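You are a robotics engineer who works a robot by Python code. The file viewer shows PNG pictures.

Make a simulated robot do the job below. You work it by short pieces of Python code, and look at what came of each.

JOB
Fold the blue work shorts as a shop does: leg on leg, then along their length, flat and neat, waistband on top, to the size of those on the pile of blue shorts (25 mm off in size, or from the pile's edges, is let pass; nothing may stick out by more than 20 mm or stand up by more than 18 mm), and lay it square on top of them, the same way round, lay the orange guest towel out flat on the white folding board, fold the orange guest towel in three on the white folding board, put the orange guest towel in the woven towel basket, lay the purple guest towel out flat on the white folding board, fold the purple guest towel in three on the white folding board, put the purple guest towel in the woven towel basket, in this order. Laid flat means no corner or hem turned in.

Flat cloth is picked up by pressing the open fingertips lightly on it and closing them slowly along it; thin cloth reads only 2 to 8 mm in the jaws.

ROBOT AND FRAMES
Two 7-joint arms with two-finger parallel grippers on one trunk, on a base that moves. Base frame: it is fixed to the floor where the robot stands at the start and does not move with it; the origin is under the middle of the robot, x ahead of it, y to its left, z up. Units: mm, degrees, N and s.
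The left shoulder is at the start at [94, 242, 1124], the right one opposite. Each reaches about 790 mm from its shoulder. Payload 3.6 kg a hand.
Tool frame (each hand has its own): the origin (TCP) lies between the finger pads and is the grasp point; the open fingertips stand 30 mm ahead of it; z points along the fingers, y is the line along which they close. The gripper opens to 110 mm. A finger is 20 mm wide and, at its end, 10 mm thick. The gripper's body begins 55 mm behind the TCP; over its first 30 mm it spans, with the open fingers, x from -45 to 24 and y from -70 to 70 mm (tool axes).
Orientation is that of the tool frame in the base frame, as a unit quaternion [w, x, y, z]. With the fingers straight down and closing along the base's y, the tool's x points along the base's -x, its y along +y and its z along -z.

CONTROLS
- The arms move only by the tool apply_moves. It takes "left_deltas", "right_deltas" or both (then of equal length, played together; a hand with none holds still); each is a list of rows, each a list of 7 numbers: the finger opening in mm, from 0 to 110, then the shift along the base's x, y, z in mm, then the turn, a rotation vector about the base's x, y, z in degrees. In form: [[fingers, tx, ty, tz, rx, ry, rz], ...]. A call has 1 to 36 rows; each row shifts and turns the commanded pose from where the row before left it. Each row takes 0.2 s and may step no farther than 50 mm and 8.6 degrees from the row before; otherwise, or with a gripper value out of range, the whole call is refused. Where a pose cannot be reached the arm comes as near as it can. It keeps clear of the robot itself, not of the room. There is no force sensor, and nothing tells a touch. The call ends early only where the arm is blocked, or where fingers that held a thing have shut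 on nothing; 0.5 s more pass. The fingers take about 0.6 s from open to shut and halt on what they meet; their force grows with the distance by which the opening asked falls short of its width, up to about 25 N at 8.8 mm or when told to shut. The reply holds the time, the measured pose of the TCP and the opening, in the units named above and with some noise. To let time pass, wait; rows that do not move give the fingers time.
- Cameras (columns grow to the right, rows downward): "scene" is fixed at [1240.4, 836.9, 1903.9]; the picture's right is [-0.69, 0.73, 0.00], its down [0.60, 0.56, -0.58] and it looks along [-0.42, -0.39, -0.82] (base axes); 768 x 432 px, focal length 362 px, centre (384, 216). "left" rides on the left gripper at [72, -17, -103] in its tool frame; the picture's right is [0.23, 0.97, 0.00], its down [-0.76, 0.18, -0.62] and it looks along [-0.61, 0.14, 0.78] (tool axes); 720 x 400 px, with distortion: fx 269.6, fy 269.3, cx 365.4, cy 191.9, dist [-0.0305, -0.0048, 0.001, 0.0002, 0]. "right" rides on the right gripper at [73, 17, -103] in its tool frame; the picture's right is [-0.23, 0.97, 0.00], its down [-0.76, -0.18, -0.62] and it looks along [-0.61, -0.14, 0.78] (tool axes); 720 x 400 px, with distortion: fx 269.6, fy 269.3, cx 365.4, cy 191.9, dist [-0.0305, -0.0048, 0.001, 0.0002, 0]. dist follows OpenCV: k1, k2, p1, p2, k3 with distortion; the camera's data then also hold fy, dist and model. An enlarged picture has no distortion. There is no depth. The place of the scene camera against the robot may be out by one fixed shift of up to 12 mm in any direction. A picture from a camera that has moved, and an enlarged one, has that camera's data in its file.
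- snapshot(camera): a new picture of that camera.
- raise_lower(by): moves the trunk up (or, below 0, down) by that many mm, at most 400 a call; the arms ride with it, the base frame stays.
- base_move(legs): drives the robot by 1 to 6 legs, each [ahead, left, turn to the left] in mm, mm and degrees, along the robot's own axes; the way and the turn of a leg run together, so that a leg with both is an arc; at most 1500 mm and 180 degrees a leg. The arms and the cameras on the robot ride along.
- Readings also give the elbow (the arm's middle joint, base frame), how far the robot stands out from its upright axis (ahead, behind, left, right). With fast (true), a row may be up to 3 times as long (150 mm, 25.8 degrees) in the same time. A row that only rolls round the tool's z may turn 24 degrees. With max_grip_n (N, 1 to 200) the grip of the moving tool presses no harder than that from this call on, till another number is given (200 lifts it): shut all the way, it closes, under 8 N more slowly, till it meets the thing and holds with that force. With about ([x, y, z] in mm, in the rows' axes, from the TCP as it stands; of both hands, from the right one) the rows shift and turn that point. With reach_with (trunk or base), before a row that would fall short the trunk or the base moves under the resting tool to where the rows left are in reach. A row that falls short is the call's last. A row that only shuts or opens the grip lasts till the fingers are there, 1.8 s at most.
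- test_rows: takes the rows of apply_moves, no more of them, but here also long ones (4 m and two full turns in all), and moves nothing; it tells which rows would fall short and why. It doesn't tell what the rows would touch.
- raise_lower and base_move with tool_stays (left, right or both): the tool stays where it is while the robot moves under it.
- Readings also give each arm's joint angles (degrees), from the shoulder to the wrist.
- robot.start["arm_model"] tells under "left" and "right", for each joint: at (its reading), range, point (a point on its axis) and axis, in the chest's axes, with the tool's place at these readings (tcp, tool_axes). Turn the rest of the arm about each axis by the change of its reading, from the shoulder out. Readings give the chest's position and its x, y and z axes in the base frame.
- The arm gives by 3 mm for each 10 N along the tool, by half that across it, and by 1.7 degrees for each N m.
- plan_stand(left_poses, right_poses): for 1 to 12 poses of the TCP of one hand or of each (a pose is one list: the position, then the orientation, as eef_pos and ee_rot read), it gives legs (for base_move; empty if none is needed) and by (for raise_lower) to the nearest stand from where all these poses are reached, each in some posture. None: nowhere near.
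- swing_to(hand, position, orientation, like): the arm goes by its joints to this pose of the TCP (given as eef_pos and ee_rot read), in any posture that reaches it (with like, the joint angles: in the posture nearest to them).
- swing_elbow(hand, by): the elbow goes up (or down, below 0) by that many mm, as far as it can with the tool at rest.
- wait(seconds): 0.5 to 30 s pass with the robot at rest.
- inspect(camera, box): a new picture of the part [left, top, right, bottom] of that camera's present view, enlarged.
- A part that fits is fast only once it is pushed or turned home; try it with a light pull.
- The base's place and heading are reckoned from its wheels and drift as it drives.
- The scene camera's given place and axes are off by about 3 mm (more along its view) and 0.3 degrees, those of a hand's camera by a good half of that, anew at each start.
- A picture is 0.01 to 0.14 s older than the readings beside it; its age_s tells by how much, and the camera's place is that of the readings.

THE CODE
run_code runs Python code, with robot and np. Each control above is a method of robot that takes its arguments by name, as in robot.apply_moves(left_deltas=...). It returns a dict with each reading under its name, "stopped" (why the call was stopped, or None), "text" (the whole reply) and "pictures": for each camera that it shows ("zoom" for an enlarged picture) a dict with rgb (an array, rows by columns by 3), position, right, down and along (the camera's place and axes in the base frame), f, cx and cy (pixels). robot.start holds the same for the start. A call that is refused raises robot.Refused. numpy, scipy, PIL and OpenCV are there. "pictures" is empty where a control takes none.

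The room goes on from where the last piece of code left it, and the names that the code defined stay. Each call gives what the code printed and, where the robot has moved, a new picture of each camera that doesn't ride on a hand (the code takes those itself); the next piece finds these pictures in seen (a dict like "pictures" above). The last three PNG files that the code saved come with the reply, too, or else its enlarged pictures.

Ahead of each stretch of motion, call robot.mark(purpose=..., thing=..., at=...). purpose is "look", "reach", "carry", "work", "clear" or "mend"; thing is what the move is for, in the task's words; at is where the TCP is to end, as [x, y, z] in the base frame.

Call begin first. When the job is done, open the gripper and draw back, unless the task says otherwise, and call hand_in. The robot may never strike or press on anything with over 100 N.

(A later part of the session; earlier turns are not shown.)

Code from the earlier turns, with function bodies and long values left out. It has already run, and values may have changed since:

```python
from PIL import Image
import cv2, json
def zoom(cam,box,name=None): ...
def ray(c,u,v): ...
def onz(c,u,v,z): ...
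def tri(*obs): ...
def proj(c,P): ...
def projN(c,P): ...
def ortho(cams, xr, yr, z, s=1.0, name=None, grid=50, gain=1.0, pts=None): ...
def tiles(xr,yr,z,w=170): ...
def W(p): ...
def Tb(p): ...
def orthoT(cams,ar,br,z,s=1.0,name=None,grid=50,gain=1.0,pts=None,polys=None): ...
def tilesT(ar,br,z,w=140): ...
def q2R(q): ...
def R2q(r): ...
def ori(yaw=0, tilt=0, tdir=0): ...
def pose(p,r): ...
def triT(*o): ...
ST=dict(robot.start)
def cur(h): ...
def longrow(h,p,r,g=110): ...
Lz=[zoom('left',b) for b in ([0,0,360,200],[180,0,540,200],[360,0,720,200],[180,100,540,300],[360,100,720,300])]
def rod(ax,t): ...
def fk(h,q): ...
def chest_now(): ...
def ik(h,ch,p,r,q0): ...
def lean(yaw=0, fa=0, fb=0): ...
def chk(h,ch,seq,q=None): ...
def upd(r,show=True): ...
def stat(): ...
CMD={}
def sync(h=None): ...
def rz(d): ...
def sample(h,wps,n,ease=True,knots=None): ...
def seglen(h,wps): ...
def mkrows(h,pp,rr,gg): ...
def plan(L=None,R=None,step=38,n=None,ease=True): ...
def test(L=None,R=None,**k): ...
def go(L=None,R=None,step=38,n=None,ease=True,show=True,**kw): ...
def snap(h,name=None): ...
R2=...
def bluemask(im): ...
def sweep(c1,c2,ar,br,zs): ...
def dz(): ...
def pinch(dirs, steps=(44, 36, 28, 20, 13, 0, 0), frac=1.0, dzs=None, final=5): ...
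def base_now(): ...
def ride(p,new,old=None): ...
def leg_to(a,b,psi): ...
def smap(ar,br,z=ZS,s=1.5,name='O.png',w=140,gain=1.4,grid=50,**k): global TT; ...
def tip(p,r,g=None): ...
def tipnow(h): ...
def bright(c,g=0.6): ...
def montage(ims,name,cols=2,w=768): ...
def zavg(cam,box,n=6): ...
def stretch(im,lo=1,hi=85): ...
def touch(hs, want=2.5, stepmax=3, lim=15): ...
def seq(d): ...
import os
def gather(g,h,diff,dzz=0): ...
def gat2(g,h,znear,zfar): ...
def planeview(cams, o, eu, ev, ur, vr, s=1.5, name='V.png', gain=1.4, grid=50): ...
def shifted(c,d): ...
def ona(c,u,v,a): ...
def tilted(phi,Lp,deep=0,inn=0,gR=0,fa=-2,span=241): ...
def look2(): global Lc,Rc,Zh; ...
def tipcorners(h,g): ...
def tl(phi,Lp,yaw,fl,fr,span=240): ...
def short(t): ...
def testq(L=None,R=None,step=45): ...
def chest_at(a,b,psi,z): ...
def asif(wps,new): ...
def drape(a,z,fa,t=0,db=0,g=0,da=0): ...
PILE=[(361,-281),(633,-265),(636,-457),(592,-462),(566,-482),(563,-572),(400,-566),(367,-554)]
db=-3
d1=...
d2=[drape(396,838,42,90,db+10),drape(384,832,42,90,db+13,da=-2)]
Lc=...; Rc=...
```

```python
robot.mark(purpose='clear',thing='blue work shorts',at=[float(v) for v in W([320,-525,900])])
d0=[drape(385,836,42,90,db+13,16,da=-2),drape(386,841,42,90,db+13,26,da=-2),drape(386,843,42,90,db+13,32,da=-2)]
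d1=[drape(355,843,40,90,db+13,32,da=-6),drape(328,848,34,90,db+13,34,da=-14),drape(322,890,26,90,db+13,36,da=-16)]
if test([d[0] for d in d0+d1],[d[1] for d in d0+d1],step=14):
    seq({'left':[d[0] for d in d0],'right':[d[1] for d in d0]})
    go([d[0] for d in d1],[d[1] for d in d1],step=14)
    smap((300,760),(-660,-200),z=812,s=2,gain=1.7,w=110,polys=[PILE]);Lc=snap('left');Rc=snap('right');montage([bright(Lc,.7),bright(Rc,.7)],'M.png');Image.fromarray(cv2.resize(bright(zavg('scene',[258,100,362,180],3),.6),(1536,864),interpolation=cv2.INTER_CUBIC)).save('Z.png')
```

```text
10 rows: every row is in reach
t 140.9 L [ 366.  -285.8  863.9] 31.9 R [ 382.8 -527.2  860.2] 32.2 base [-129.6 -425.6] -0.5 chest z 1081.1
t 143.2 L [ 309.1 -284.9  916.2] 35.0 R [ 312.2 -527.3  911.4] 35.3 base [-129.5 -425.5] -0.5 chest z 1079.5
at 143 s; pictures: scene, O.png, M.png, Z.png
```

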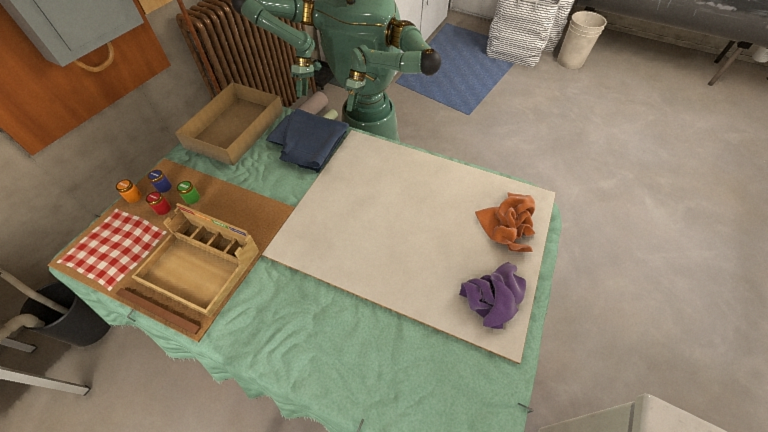

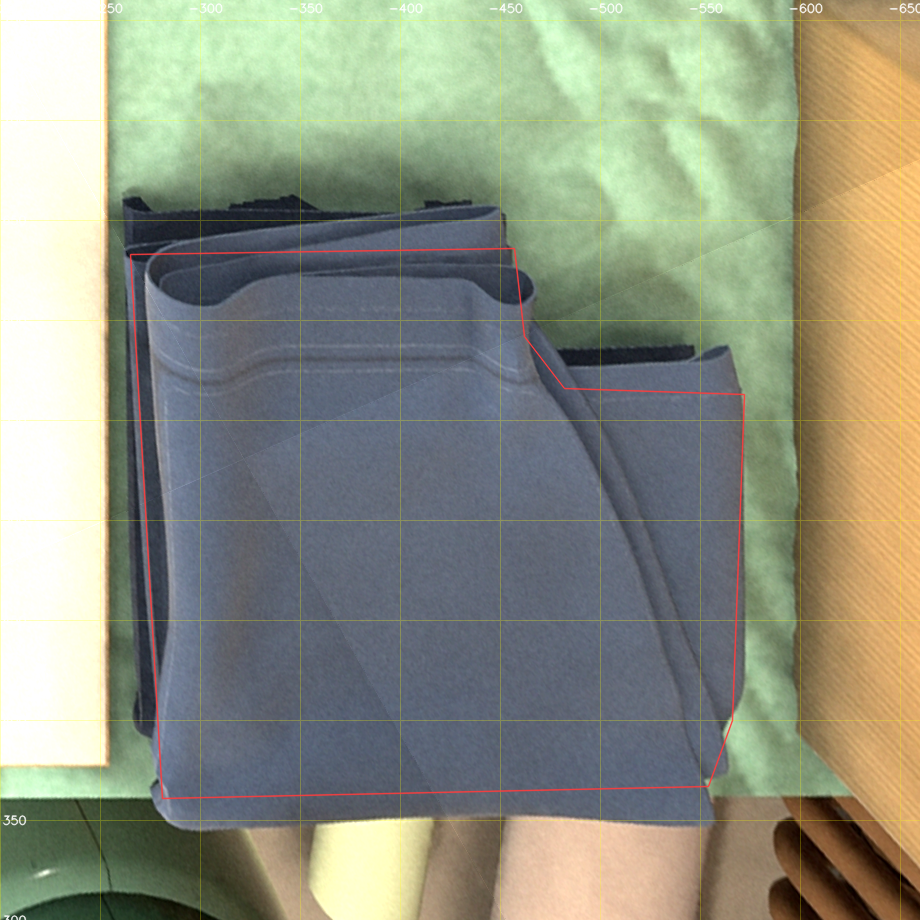

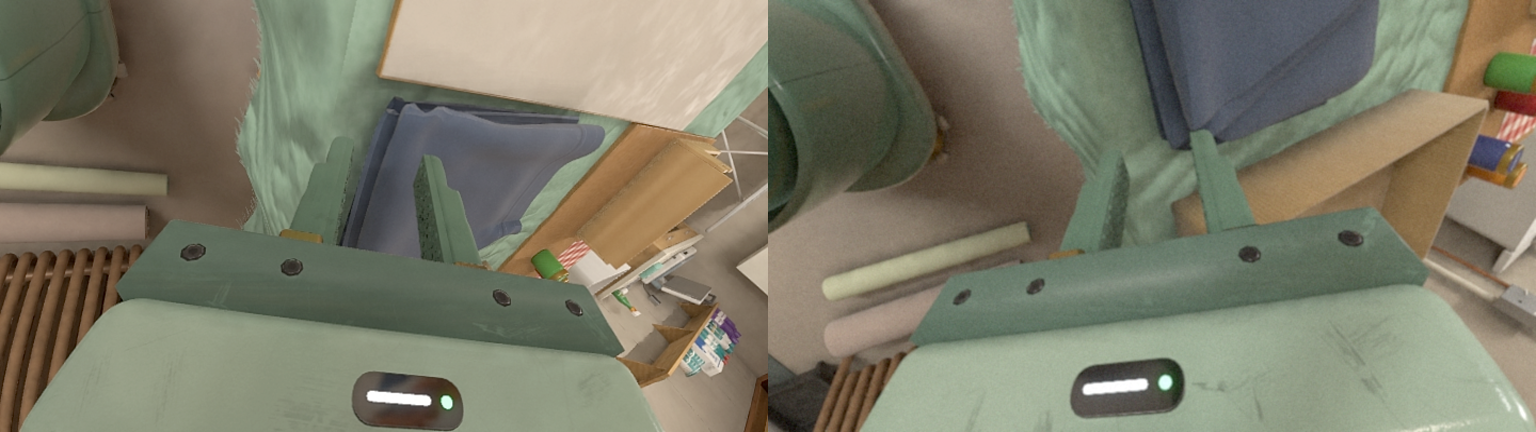

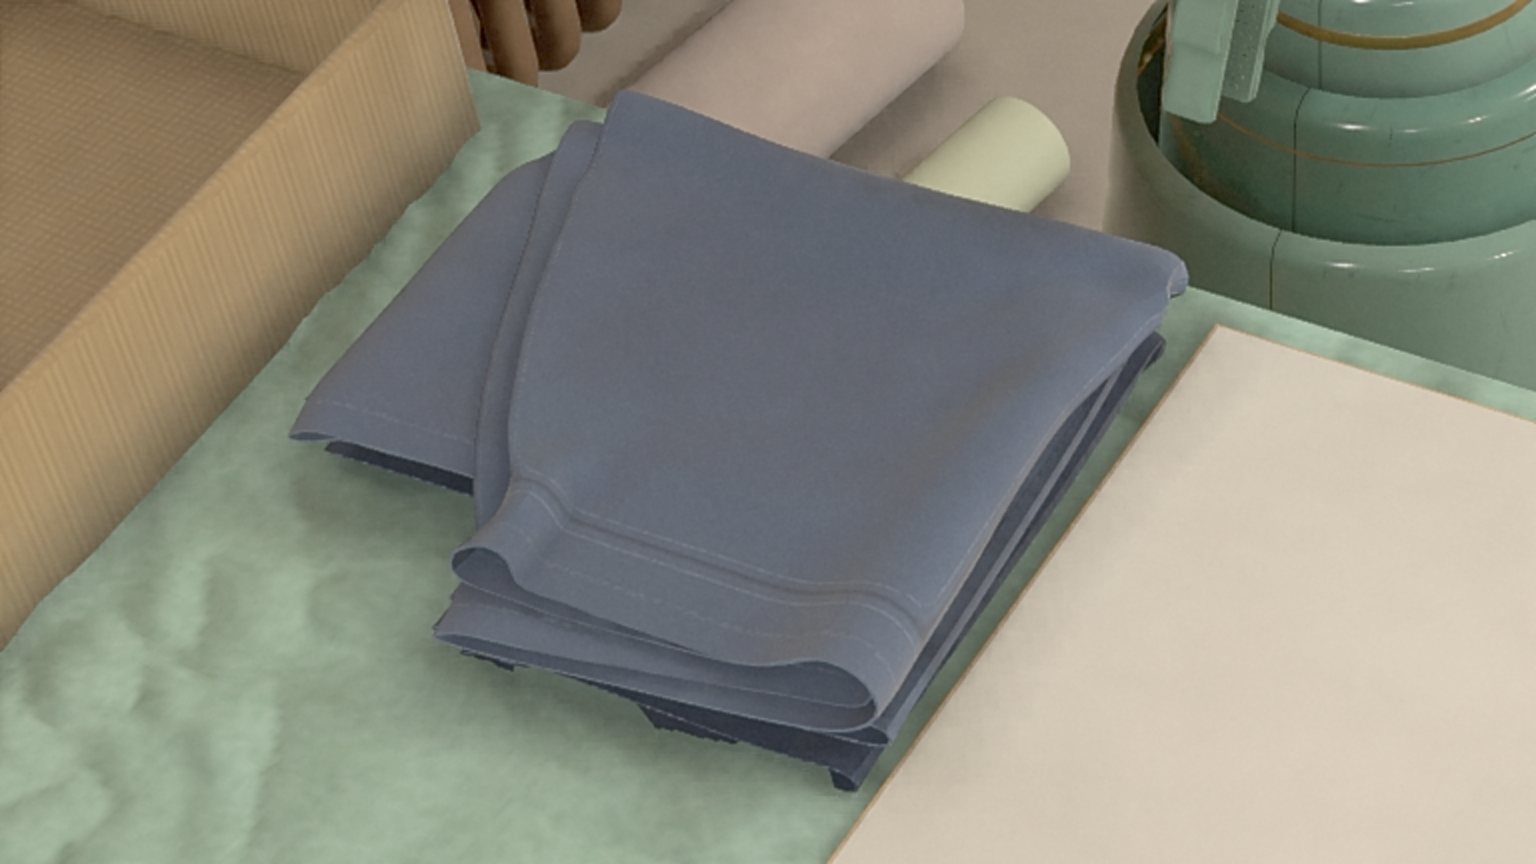

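```python
ZL=zavg('left',[340,80,600,240],4);ZS=zavg('scene',[272,140,336,178],4);ZR=zavg('right',[330,0,600,150],4)
Image.fromarray(np.vstack([cv2.resize(bright(ZL,.7),(1440,798),interpolation=cv2.INTER_CUBIC)])).save('M.png')
Image.fromarray(cv2.resize(bright(ZS,.55),(1536,864),interpolation=cv2.INTER_CUBIC)).save('Z.png')
print(Tb(ZL['position']),Tb(ZR['position']))
```

```text
[ 245.4 -207.1  993.3] [ 280.3 -459.8 1014.2]
at 143 s; pictures: M.png, Z.png
```

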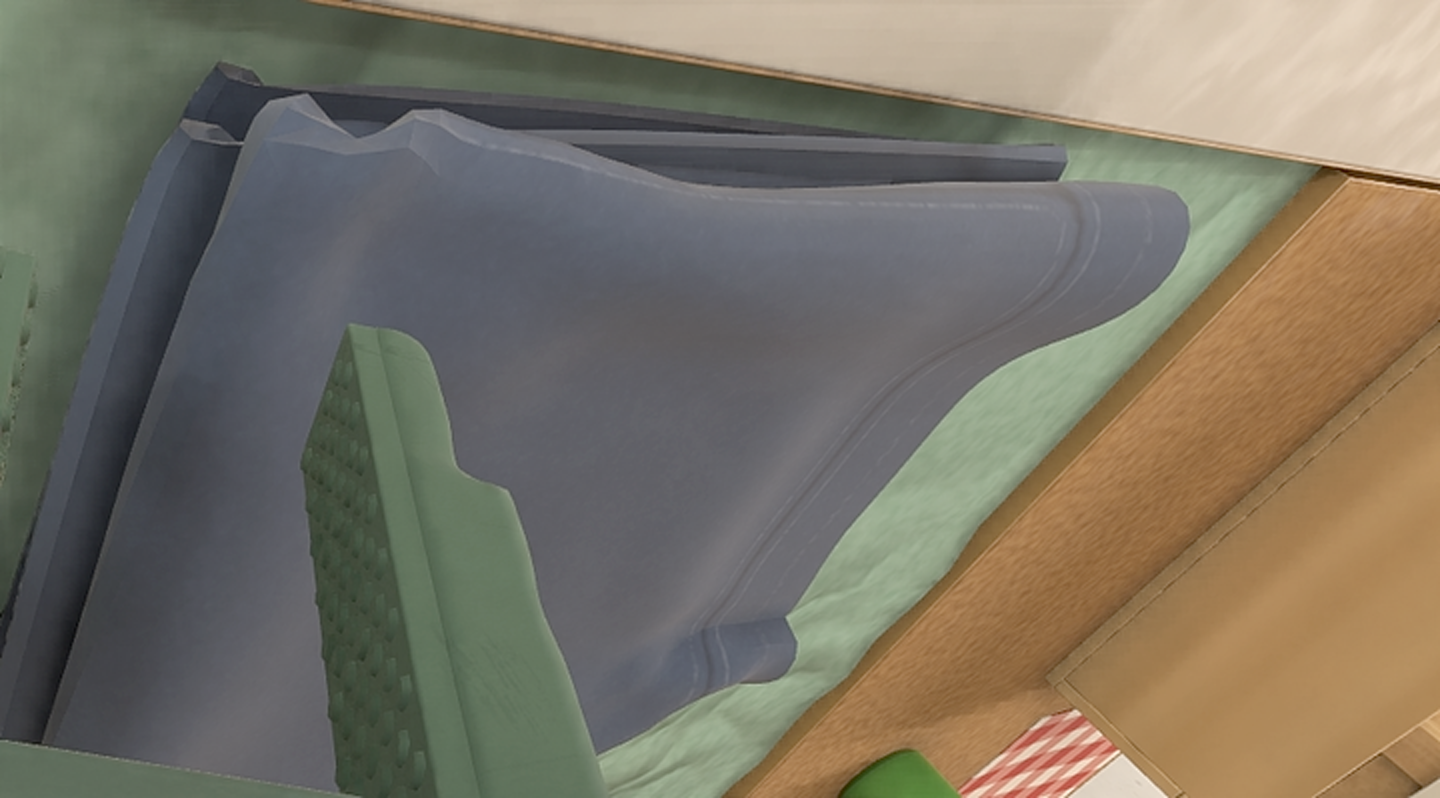

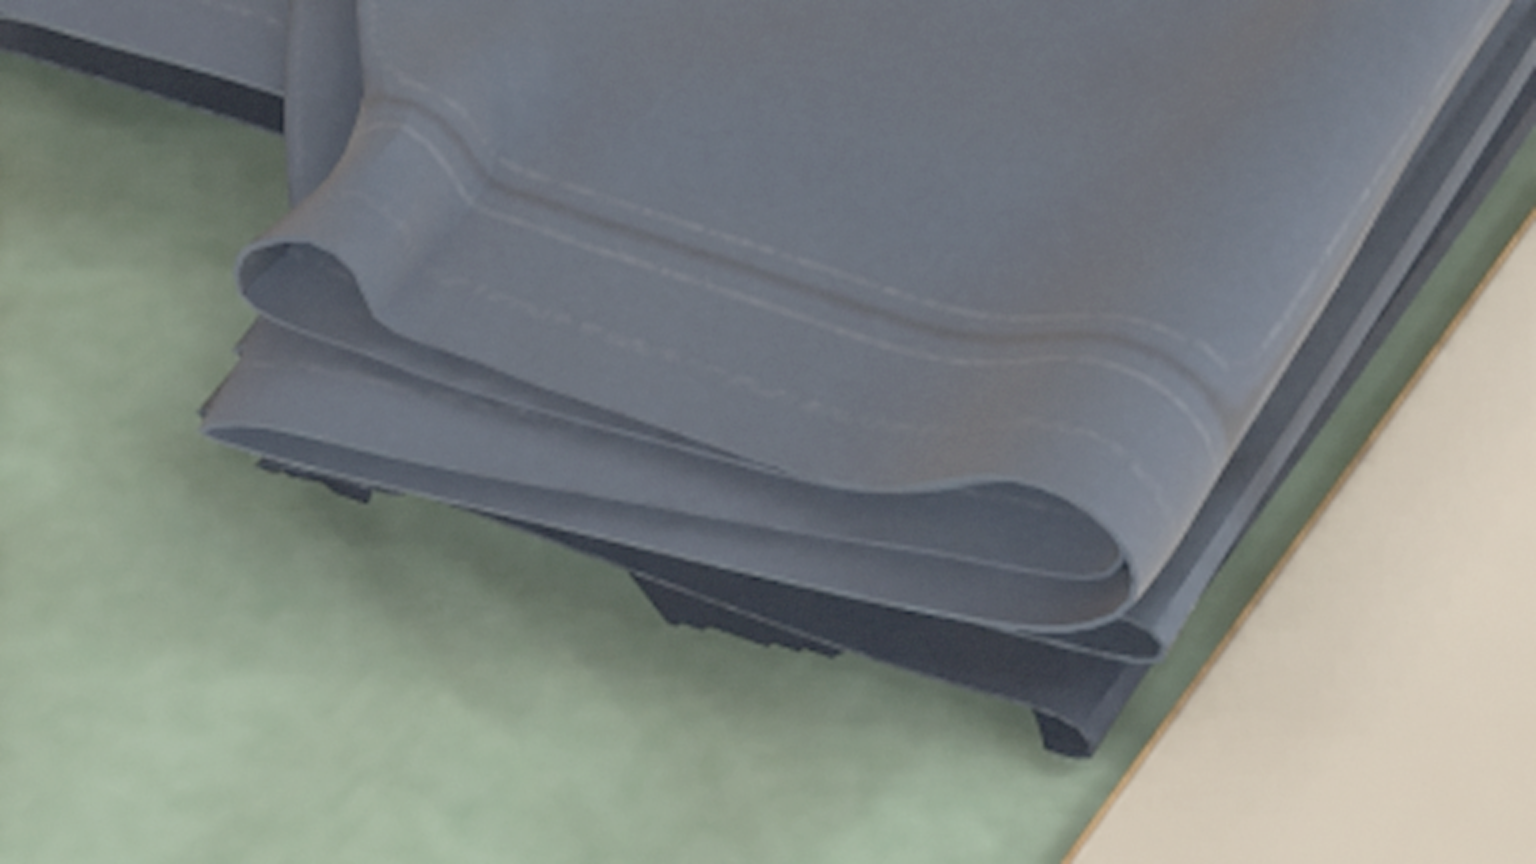

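```python
def curve(c,pts,n=300):
    pts=np.array(pts,float);t=np.r_[0,np.cumsum(np.linalg.norm(np.diff(pts,axis=0),axis=1))];u=np.linspace(0,t[-1],n)
    return np.c_[np.interp(u,t,pts[:,0]),np.interp(u,t,pts[:,1])]
def match(c1,p,c2,poly):
    best=min(((triT((c1,*p),(c2,*q))) for q in curve(c2,poly,120)),key=lambda x:x[1][0]);return best
ZSs=shifted(ZS,[0,-17,14])
edge=np.array([(1175,190),(1188,215),(1183,245),(1165,280),(1120,318),(1040,348),(980,380),(900,465),(830,555),(786,617),(797,650),(780,675)])/2
for p in[(270,248),(300,243),(340,262),(450,348),(600,408),(750,463),(880,490),(1010,481),(1070,503),(1120,555)]: print('edge',p,match(ZSs,np.array(p)/2,ZL,edge))
seam=np.array([(1065,185),(1085,220),(1075,265),(1040,300),(960,345),(890,390),(820,480),(715,620),(707,640),(716,690)])/2
for p in[(400,103),(490,185),(700,258),(950,338),(1100,335),(1180,372)]: print('seam',p,match(ZSs,np.array(p)/2,ZL,seam))
print('pile corner',triT((ZSs,1158/2,640/2),(ZL,1066/2,160/2)))
```

```text
edge (270, 248) (array([ 629.4, -462.1,  847. ]), [1.7, 1.7])
edge (300, 243) (array([ 625.7, -458.8,  847.7]), [0.5, 0.5])
edge (340, 262) (array([ 626. , -450.4,  846.6]), [0.4, 0.4])
edge (450, 348) (array([ 627.2, -429.3,  834.4]), [0.3, 0.3])
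edge (600, 408) (array([ 627.2, -398. ,  832.2]), [0.1, 0.1])
edge (750, 463) (array([ 627.7, -366.3,  831.7]), [0.1, 0.1])
edge (880, 490) (array([ 626.6, -339.1,  835.5]), [0.1, 0.1])
edge (1010, 481) (array([ 627. , -309.3,  850.7]), [0.0, 0.0])
edge (1070, 503) (array([ 627.8, -296.6,  851.5]), [0.3, 0.3])
edge (1120, 555) (array([ 630.6, -285.5,  845.2]), [0.2, 0.2])
seam (400, 103) (array([ 590.6, -458.2,  850.1]), [2.0, 2.0])
seam (490, 185) (array([ 589.5, -444.2,  836.1]), [0.1, 0.1])
seam (700, 258) (array([ 587.9, -400.8,  833.6]), [0.1, 0.1])
seam (950, 338) (array([ 586.5, -348.7,  832.9]), [0.1, 0.1])
seam (1100, 335) (array([ 584.7, -316.1,  845.2]), [0.0, 0.0])
seam (1180, 372) (array([ 589.1, -296.7,  847.9]), [0.1, 0.1])
pile corner (array([ 622.4, -287.3,  814.1]), [0.4, 0.4])
at 143 s; pictures: none, as the robot has not moved
```

```python
robot.mark(purpose='work',thing='blue work shorts',at=[float(v) for v in W([605,-444,850])])
r=upd(robot.base_move(legs=[leg_to(25,-390,0)]));sync()
ol=lean(-90,0,0);orr=lean(-90,0,0)
Lw=[tip([585,-300,885],ol,50)];Rw=[tip([600,-447,880],orr,16)]
if test(Lw,Rw):
    go(Lw,Rw,step=32)
    Lc=snap('left');Rc=snap('right')
    orthoT([Lc],(330,760),(-680,-230),840,1.6,'o1.png',gain=1.7,polys=[PILE]);orthoT([Rc],(330,760),(-680,-230),836,1.6,'o2.png',gain=1.7,polys=[PILE])
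    Image.fromarray(np.hstack([np.array(Image.open('o1.png')),np.array(Image.open('o2.png'))])).save('M.png');os.remove('o1.png');os.remove('o2.png');print(Tb(Lc['position']),Tb(Rc['position']))
```

```text
t 145.9 L [ 460.3 -245.1  915.8] 35.0 R [ 466.5 -486.8  912.1] 35.3 base [  18.1 -392.2] 0.5 chest z 1079.7
5 rows: every row is in reach
t 147.6 L [ 585.8 -299.9  914.5] 51.0 R [ 600.2 -446.4  909.2] 16.2 base [  18.  -392.3] 0.5 chest z 1079.6
[ 568.8 -227.8 1016.8] [ 617.1 -373.4 1012. ]
at 148 s; pictures: scene, M.png
```

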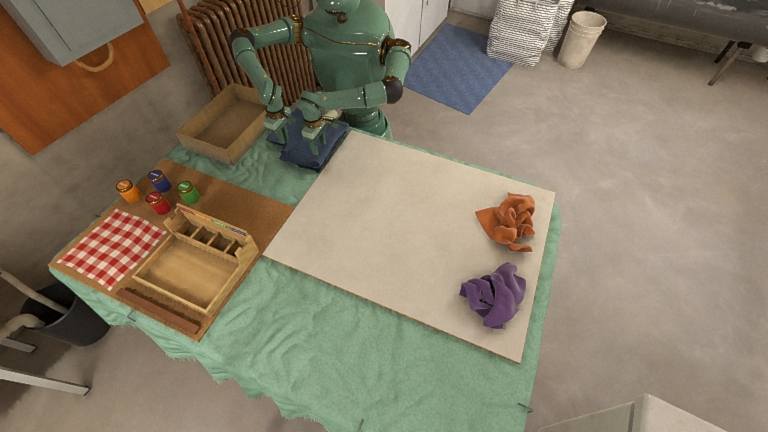

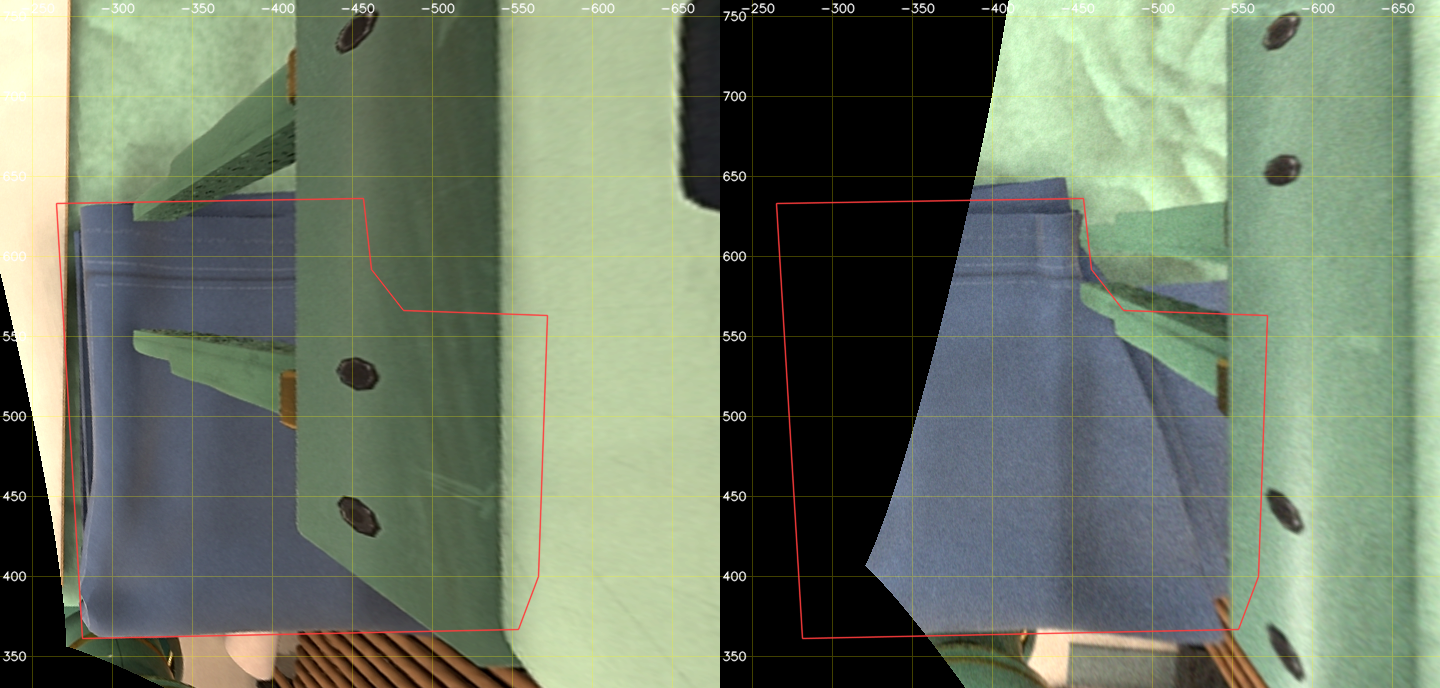

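```python
go([tip([590,-295,832],ol,44)],[tip([602,-444,828],orr,16)],step=14);print(dz())
touch(['left','right'],want=2.0,stepmax=2,lim=10)
pl=CMD['left'][0].copy();pr=CMD['right'][0].copy()
go([(pl,)],[(pr+[14,-2,0],)],n=4);print(dz())
Z1=zoom('scene',[272,140,336,178])
go([(pl+[0,0,30],None,44),(pl+[-10,35,100],None,50)],[(pr+[14,-2,30],None,16),(pr+[-5,10,100],None,24)],step=25)
ZS=zavg('scene',[272,140,336,178],3);Lc=snap('left');Rc=snap('right')
montage([bright(Z1,.55),bright(ZS,.55),bright(Lc,.7),bright(Rc,.7)],'M.png')
```

```text
t 148.9 L [ 589.8 -295.5  863.6] 43.7 R [ 601.9 -445.   859.7] 16.0 base [  18.  -392.3] 0.5 chest z 1080.2
{'l': [-0.2, -0.5, 1.6], 'r': [-0.1, -1.0, 1.7]}
t 148.9 L [ 589.8 -295.5  863.6] 43.7 R [ 601.9 -445.   859.7] 16.0 base [  18.  -392.3] 0.5 chest z 1080.2
t 150.2 L [ 590.  -295.3  863.6] 43.7 R [ 615.8 -446.4  858.3] 16.2 base [  18.1 -392.2] 0.5 chest z 1079.9
{'l': [-0.0, -0.3, 1.6], 'r': [-0.2, -0.4, 0.3]}
t 151.7 L [ 580.  -260.2  961.5] 49.8 R [ 597.  -433.9  957.6] 24.1 base [  18.  -392.3] 0.5 chest z 1079.7
at 152 s; pictures: scene, M.png
```

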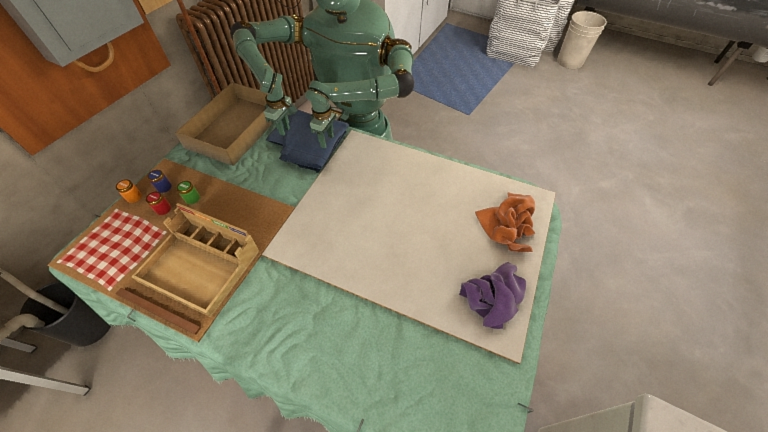

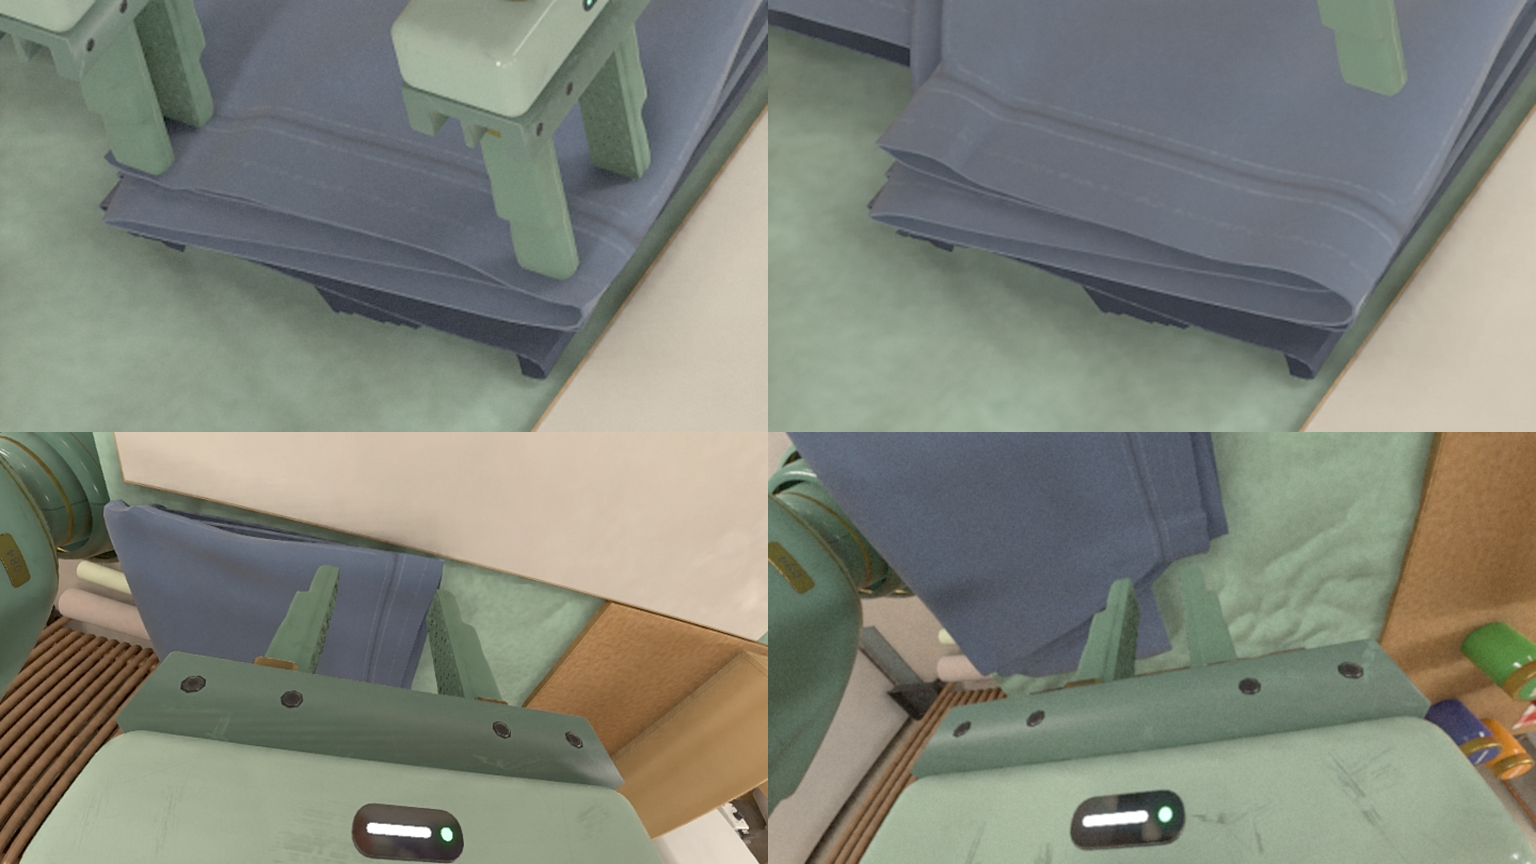

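```python
for p in [(215,205),(170,340),(130,480),(85,620),(48,735)]:
    P=[Tb(onz(ZL,p[0]/2,p[1]/2,z)) for z in(818,848)];sl=(P[1][0]-P[0][0])/30
    # near-side tangent: a = P0 + sl*(z-818); far-side (scene, shifted): a = a1 + 1.0*(z-826)
    for a1 in (349,):
        A=np.array([[1,-sl-np.hypot(1,sl)],[1,-1-np.hypot(1,1)]]);x=np.linalg.solve(A,[P[0][0],a1-8]);print(P[0],round(sl,2),'centre a, radius',x)
Image.fromarray(cv2.resize(bright(zavg('left',[80,50,300,174],3),.7),(1440,798),interpolation=cv2.INTER_CUBIC)).save('M.png')
```

```text
[ 366.8 -309.7  818. ] -0.69 centre a, radius [373.9  13.6]
[ 367.1 -338.9  818. ] -0.69 centre a, radius [374.3  13.8]
[ 369. -375.  818.] -0.7 centre a, radius [376.7  14.8]
[ 370.  -418.6  818. ] -0.71 centre a, radius [377.9  15.3]
[ 371. -462.  818.] -0.72 centre a, radius [379.2  15.8]
at 152 s; pictures: M.png
```

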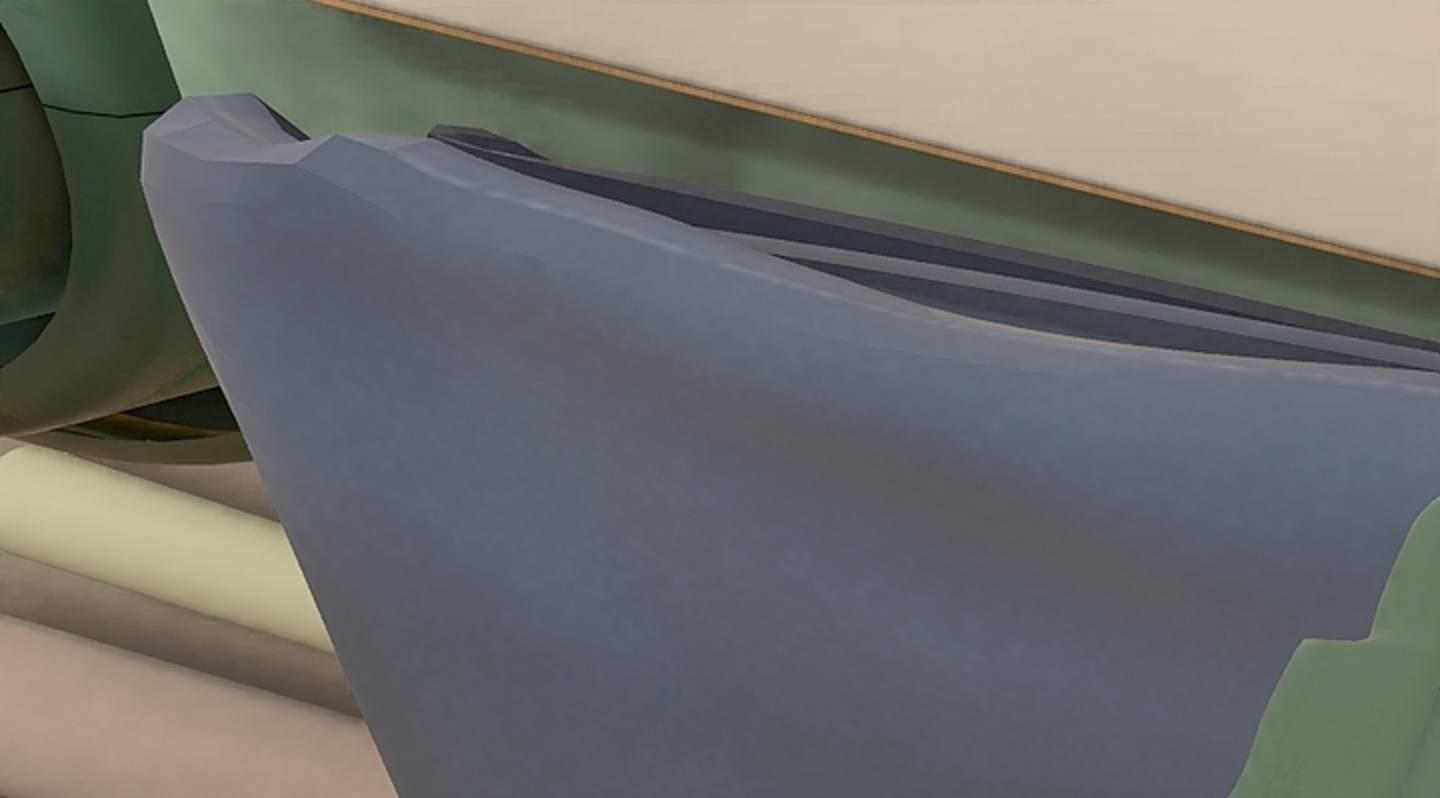

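```python
ZL2=zavg('left',[80,50,300,174],2)
for p in[(305,95),(265,105),(440,110),(415,112)]:
    print(p,min([(triT((ZL,p[0]/2,p[1]/2),(ZL2,q[0]/2,q[1]/2)),q) for q in[(255,94),(185,98),(145,130),(335,135),(420,138),(300,160),(143,180)]],key=lambda x:x[0][1][0]))
ZR2=zavg('right',[150,170,330,260],3);ZS2=zavg('scene',[280,100,356,135],3)
montage([bright(ZR2,.6),bright(ZS2,.55)],'M.png');print(Tb(ZR2['position']))
```

```text
(305, 95) ((array([ 379.7, -289.7,  814.2]), [0.2, 0.2]), (420, 138))
(265, 105) ((array([ 361.8, -285.2,  829.2]), [0.1, 0.1]), (185, 98))
(440, 110) ((array([ 383. , -276.5,  843.8]), [0.0, 0.0]), (255, 94))
(415, 112) ((array([ 390.9, -283.5,  829.5]), [0.3, 0.3]), (420, 138))
[ 613.8 -360.9 1060.6]
at 152 s; pictures: M.png
```

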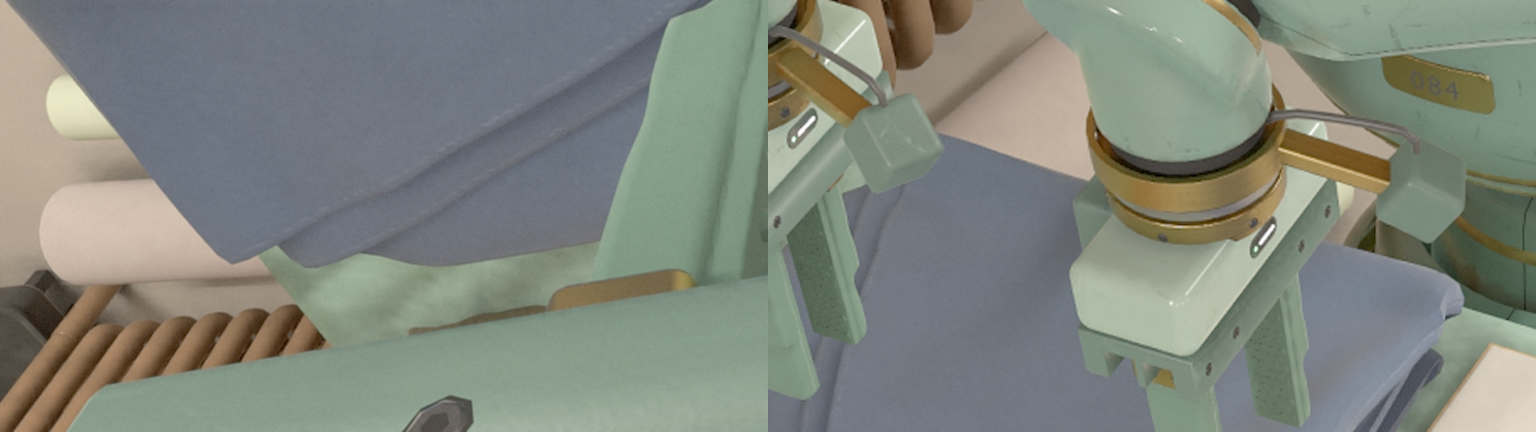

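```python
robot.mark(purpose='work',thing='blue work shorts',at=[float(v) for v in W([390,-525,862])])
def pat(lp,rp,zl,zr,gl=14,gr=14,first=None):
    Lw=[tip([lp[0],lp[1],zl+32],ol,gl),tip([lp[0]+1,lp[1],zl+14],ol,gl),tip([lp[0]+3,lp[1],zl],ol,gl)]
    Rw=[tip([rp[0],rp[1],zr+32],orr,gr),tip([rp[0]+1,rp[1],zr+14],orr,gr),tip([rp[0]+4,rp[1],zr],orr,gr)]
    if first: Lw=[first[0]]+Lw;Rw=[first[1]]+Rw
    assert test(Lw,Rw)
    go(Lw,Rw,step=22);print(dz())
pat((384,-300),(386,-452),835,830)
```

```text
8 rows: every row is in reach
t 154.7 L [ 386.9 -299.2  865.8] 14.0 R [ 388.9 -451.6  863.2] 14.3 base [  18.  -392.3] 0.5 chest z 1079.2
{'l': [-0.1, 0.8, 0.8], 'r': [-1.1, 0.4, 3.2]}
at 155 s; pictures: scene
```

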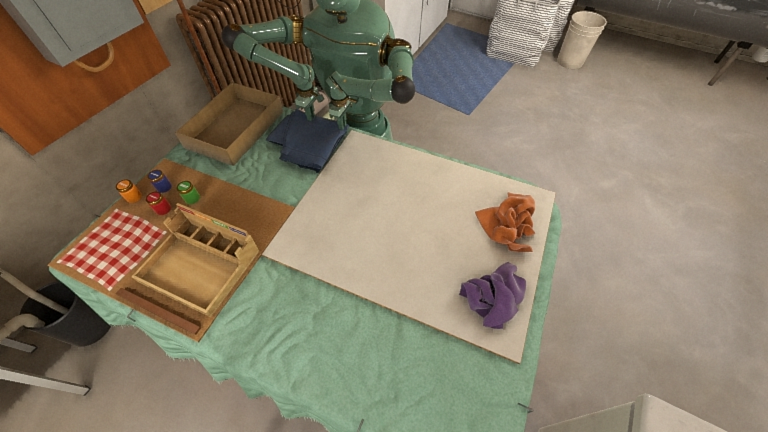

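```python
pat((384,-376),(386,-526),834,831,first=(tip([386,-305,866],ol,14),tip([388,-457,862],orr,14)))
robot.mark(purpose='clear',thing='blue work shorts',at=[float(v) for v in W([430,-480,1010])])
Lw=[tip([387,-376,875],ol,16),tip([440,-200,985],lean(-50,0,0),50)];Rw=[tip([390,-526,870],orr,16),tip([420,-520,990],lean(-50,0,0),50)]
if test(Lw,Rw): go(Lw,Rw)
smap((300,760),(-660,-200),z=814,s=2,gain=1.7,w=110,polys=[PILE]);Lc=snap('left');Rc=snap('right');montage([bright(Lc,.7),bright(Rc,.7)],'M.png');Image.fromarray(cv2.resize(bright(zavg('scene',[258,100,362,180],3),.6),(1536,864),interpolation=cv2.INTER_CUBIC)).save('Z.png')
```

```text
4 rows: every row is in reach
t 156.6 L [ 388.  -376.7  865.5] 13.7 R [ 389.7 -526.3  861.8] 14.3 base [  18.  -392.3] 0.5 chest z 1079.1
{'l': [1.0, -0.7, 1.5], 'r': [-0.3, -0.3, 0.8]}
8 rows: every row is in reach
t 158.8 L [ 439.8 -199.4 1015. ] 50.1 R [ 420.5 -520.2 1020.4] 50.1 base [  18.  -392.3] 0.5 chest z 1080.4
at 159 s; pictures: scene, O.png, M.png, Z.png
```

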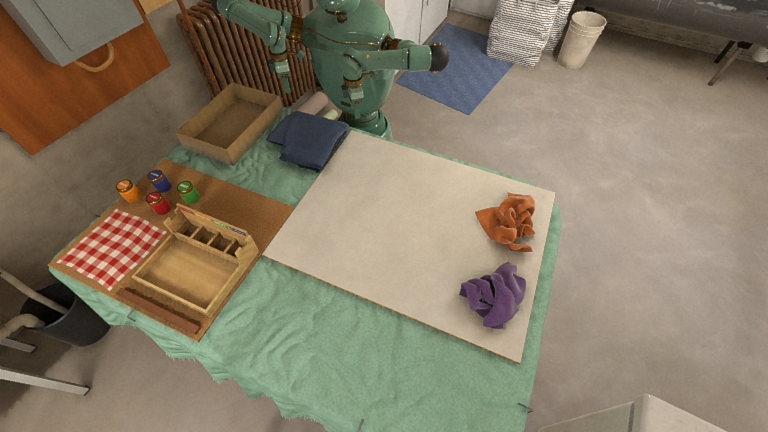

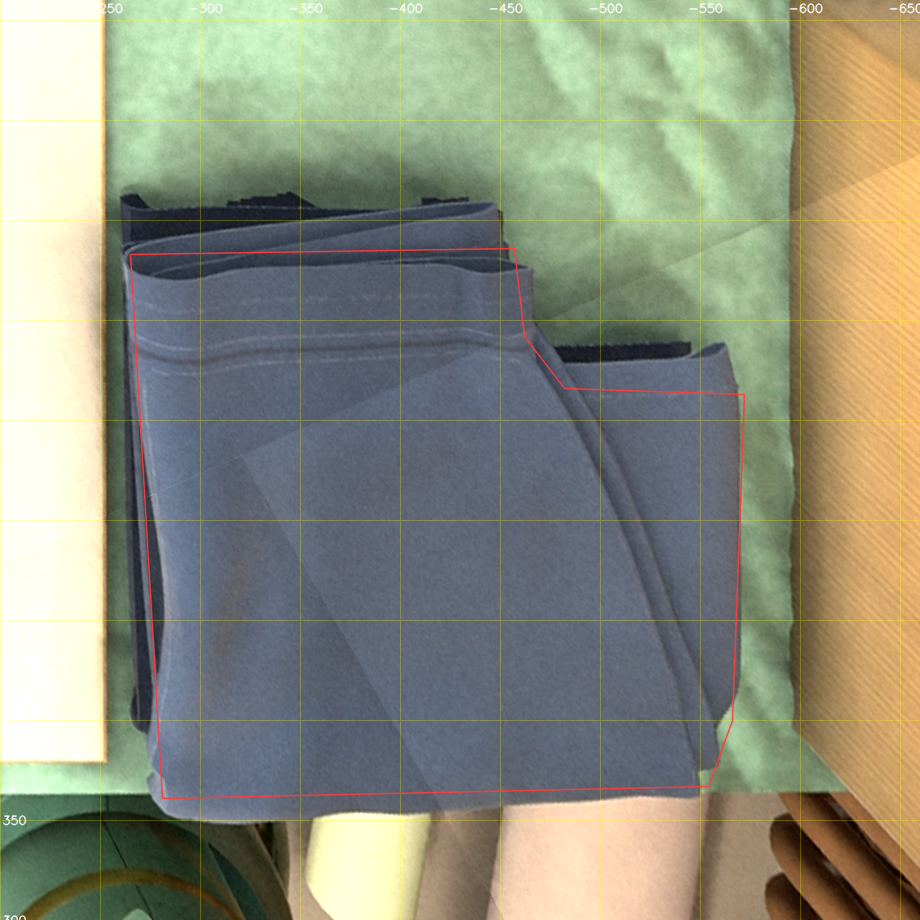

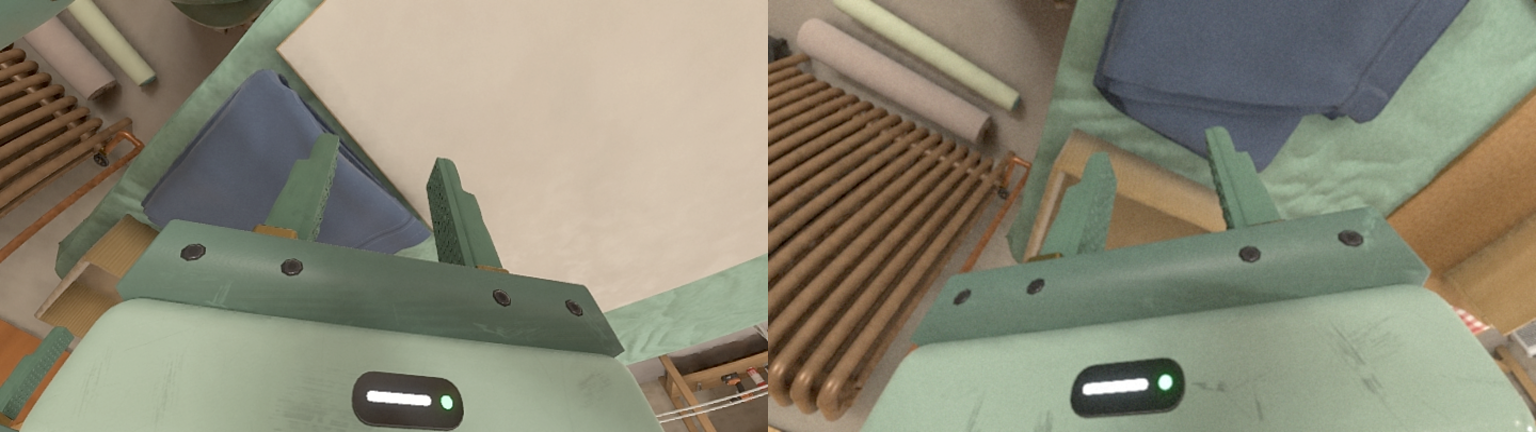

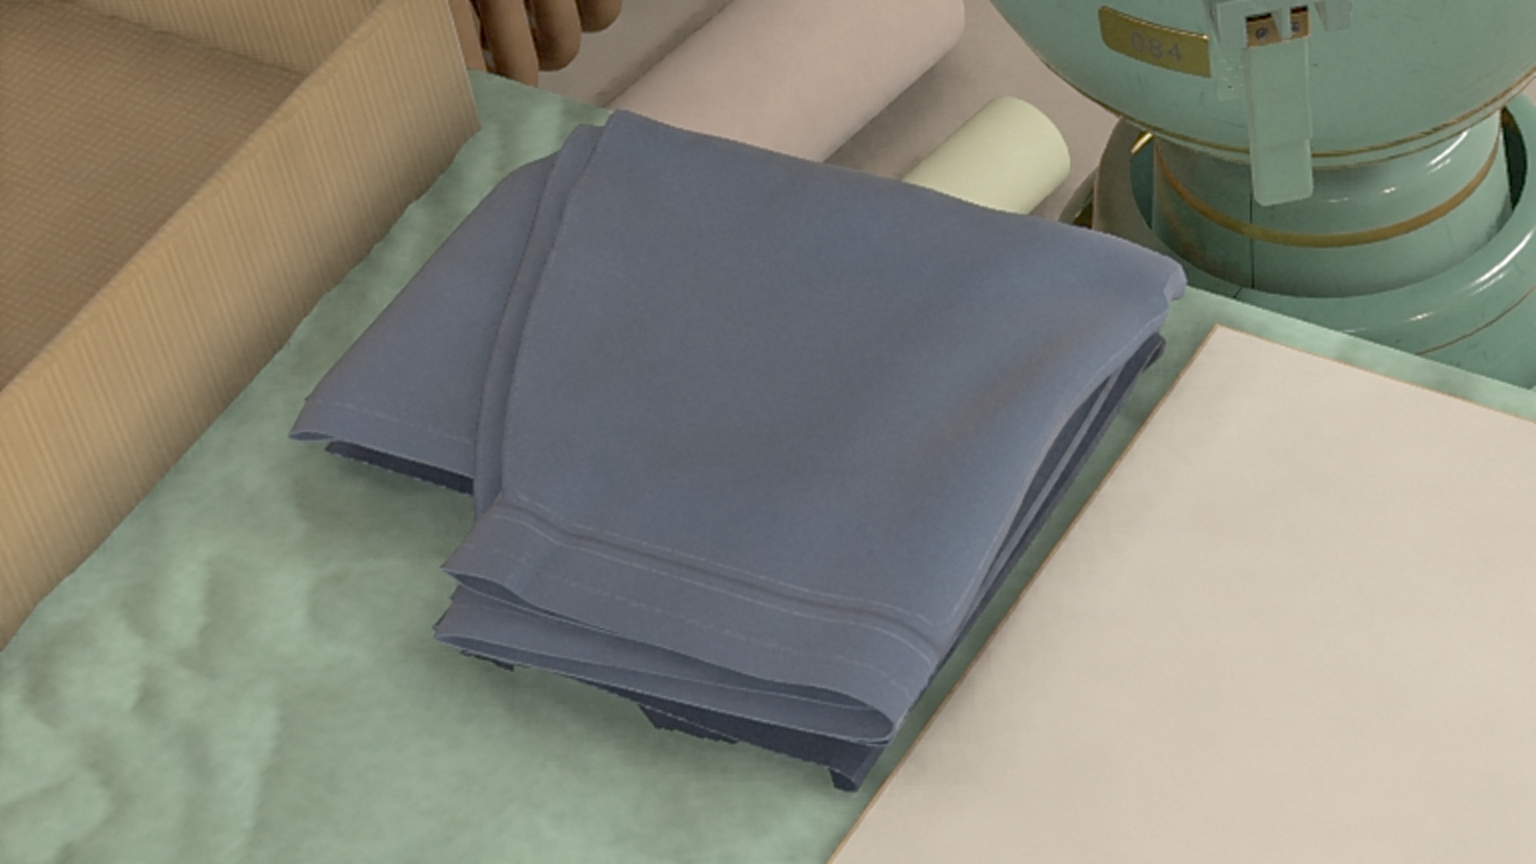

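```python
Rb=Rc;Lb=Lc
ZO=zavg('scene',[470,186,545,258],4)
Image.fromarray(cv2.resize(bright(ZO,.8),(1536,864),interpolation=cv2.INTER_CUBIC)).save('Z.png')
def crop(c,box,w=768):
    im=c['rgb'][box[1]:box[3],box[0]:box[2]];return cv2.resize(im,(w,int(w*im.shape[0]/im.shape[1])),interpolation=cv2.INTER_CUBIC)
a=crop(Lz[2],(200,40,680,399),720);b=crop(R2,(420,0,720,260),620)
h=max(a.shape[0],b.shape[0]);pad=lambda i:np.pad(i,((0,h-i.shape[0]),(0,0),(0,0)))
Image.fromarray(np.hstack([pad(a),pad(b)])).save('M.png')
```

```text
at 159 s; pictures: Z.png, M.png
```

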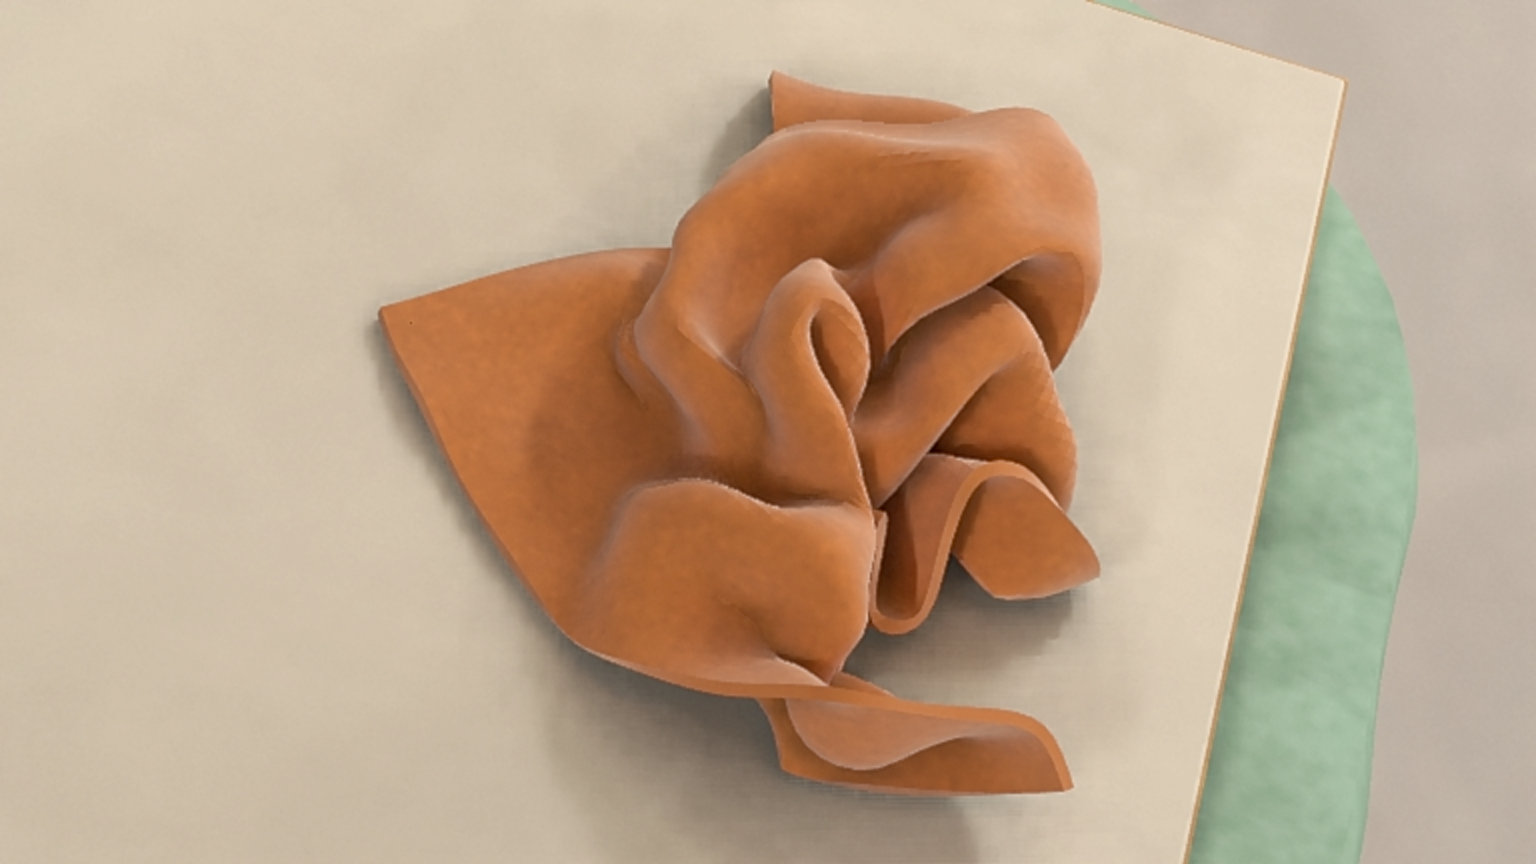

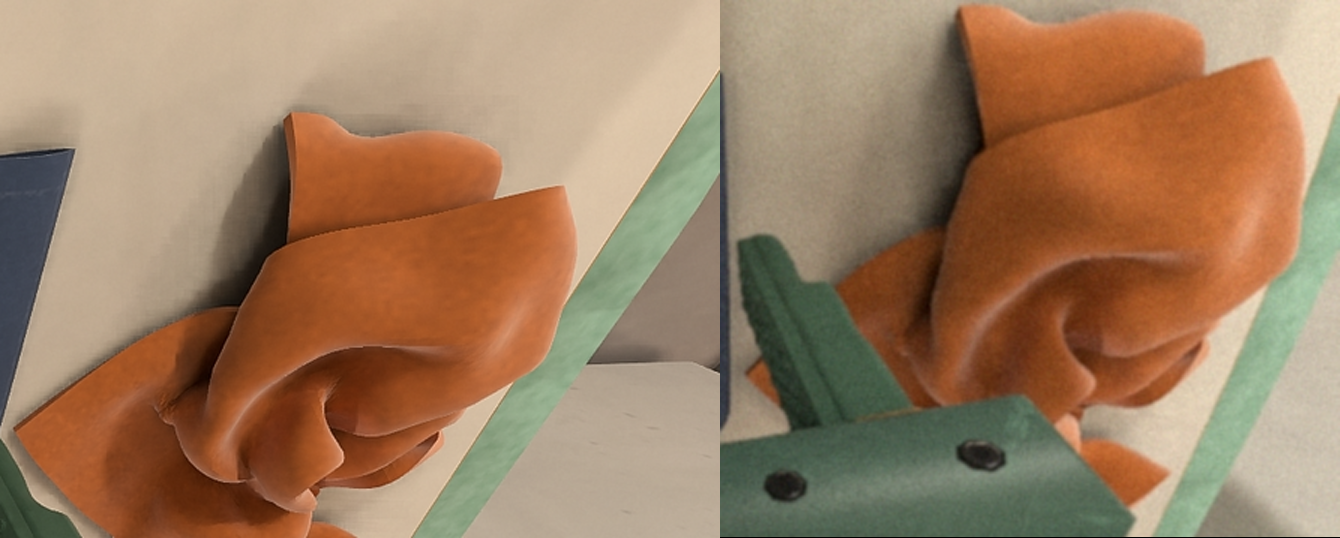

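```python
robot.mark(purpose='reach',thing='orange guest towel',at=[float(v) for v in W([578,392,830])])
r=upd(robot.base_move(legs=[leg_to(50,430,0)]));sync();print(ST['left_joint angles'],ST['right_joint angles'])
La=snap('left','L.png');Ra=snap('right','R.png')
```

```text
t 168.0 L [ 471.   607.  1014.8] 50.1 R [ 447.3  287.  1020.8] 50.1 base [ 49.8 422.3] -0.3 chest z 1080.4
[144.1, 46.6, -109.0, 123.0, 149.5, -102.9, 52.5] [145.8, 37.5, -107.2, 123.9, -88.1, 97.1, -80.4]
at 168 s; pictures: scene, L.png, R.png
```

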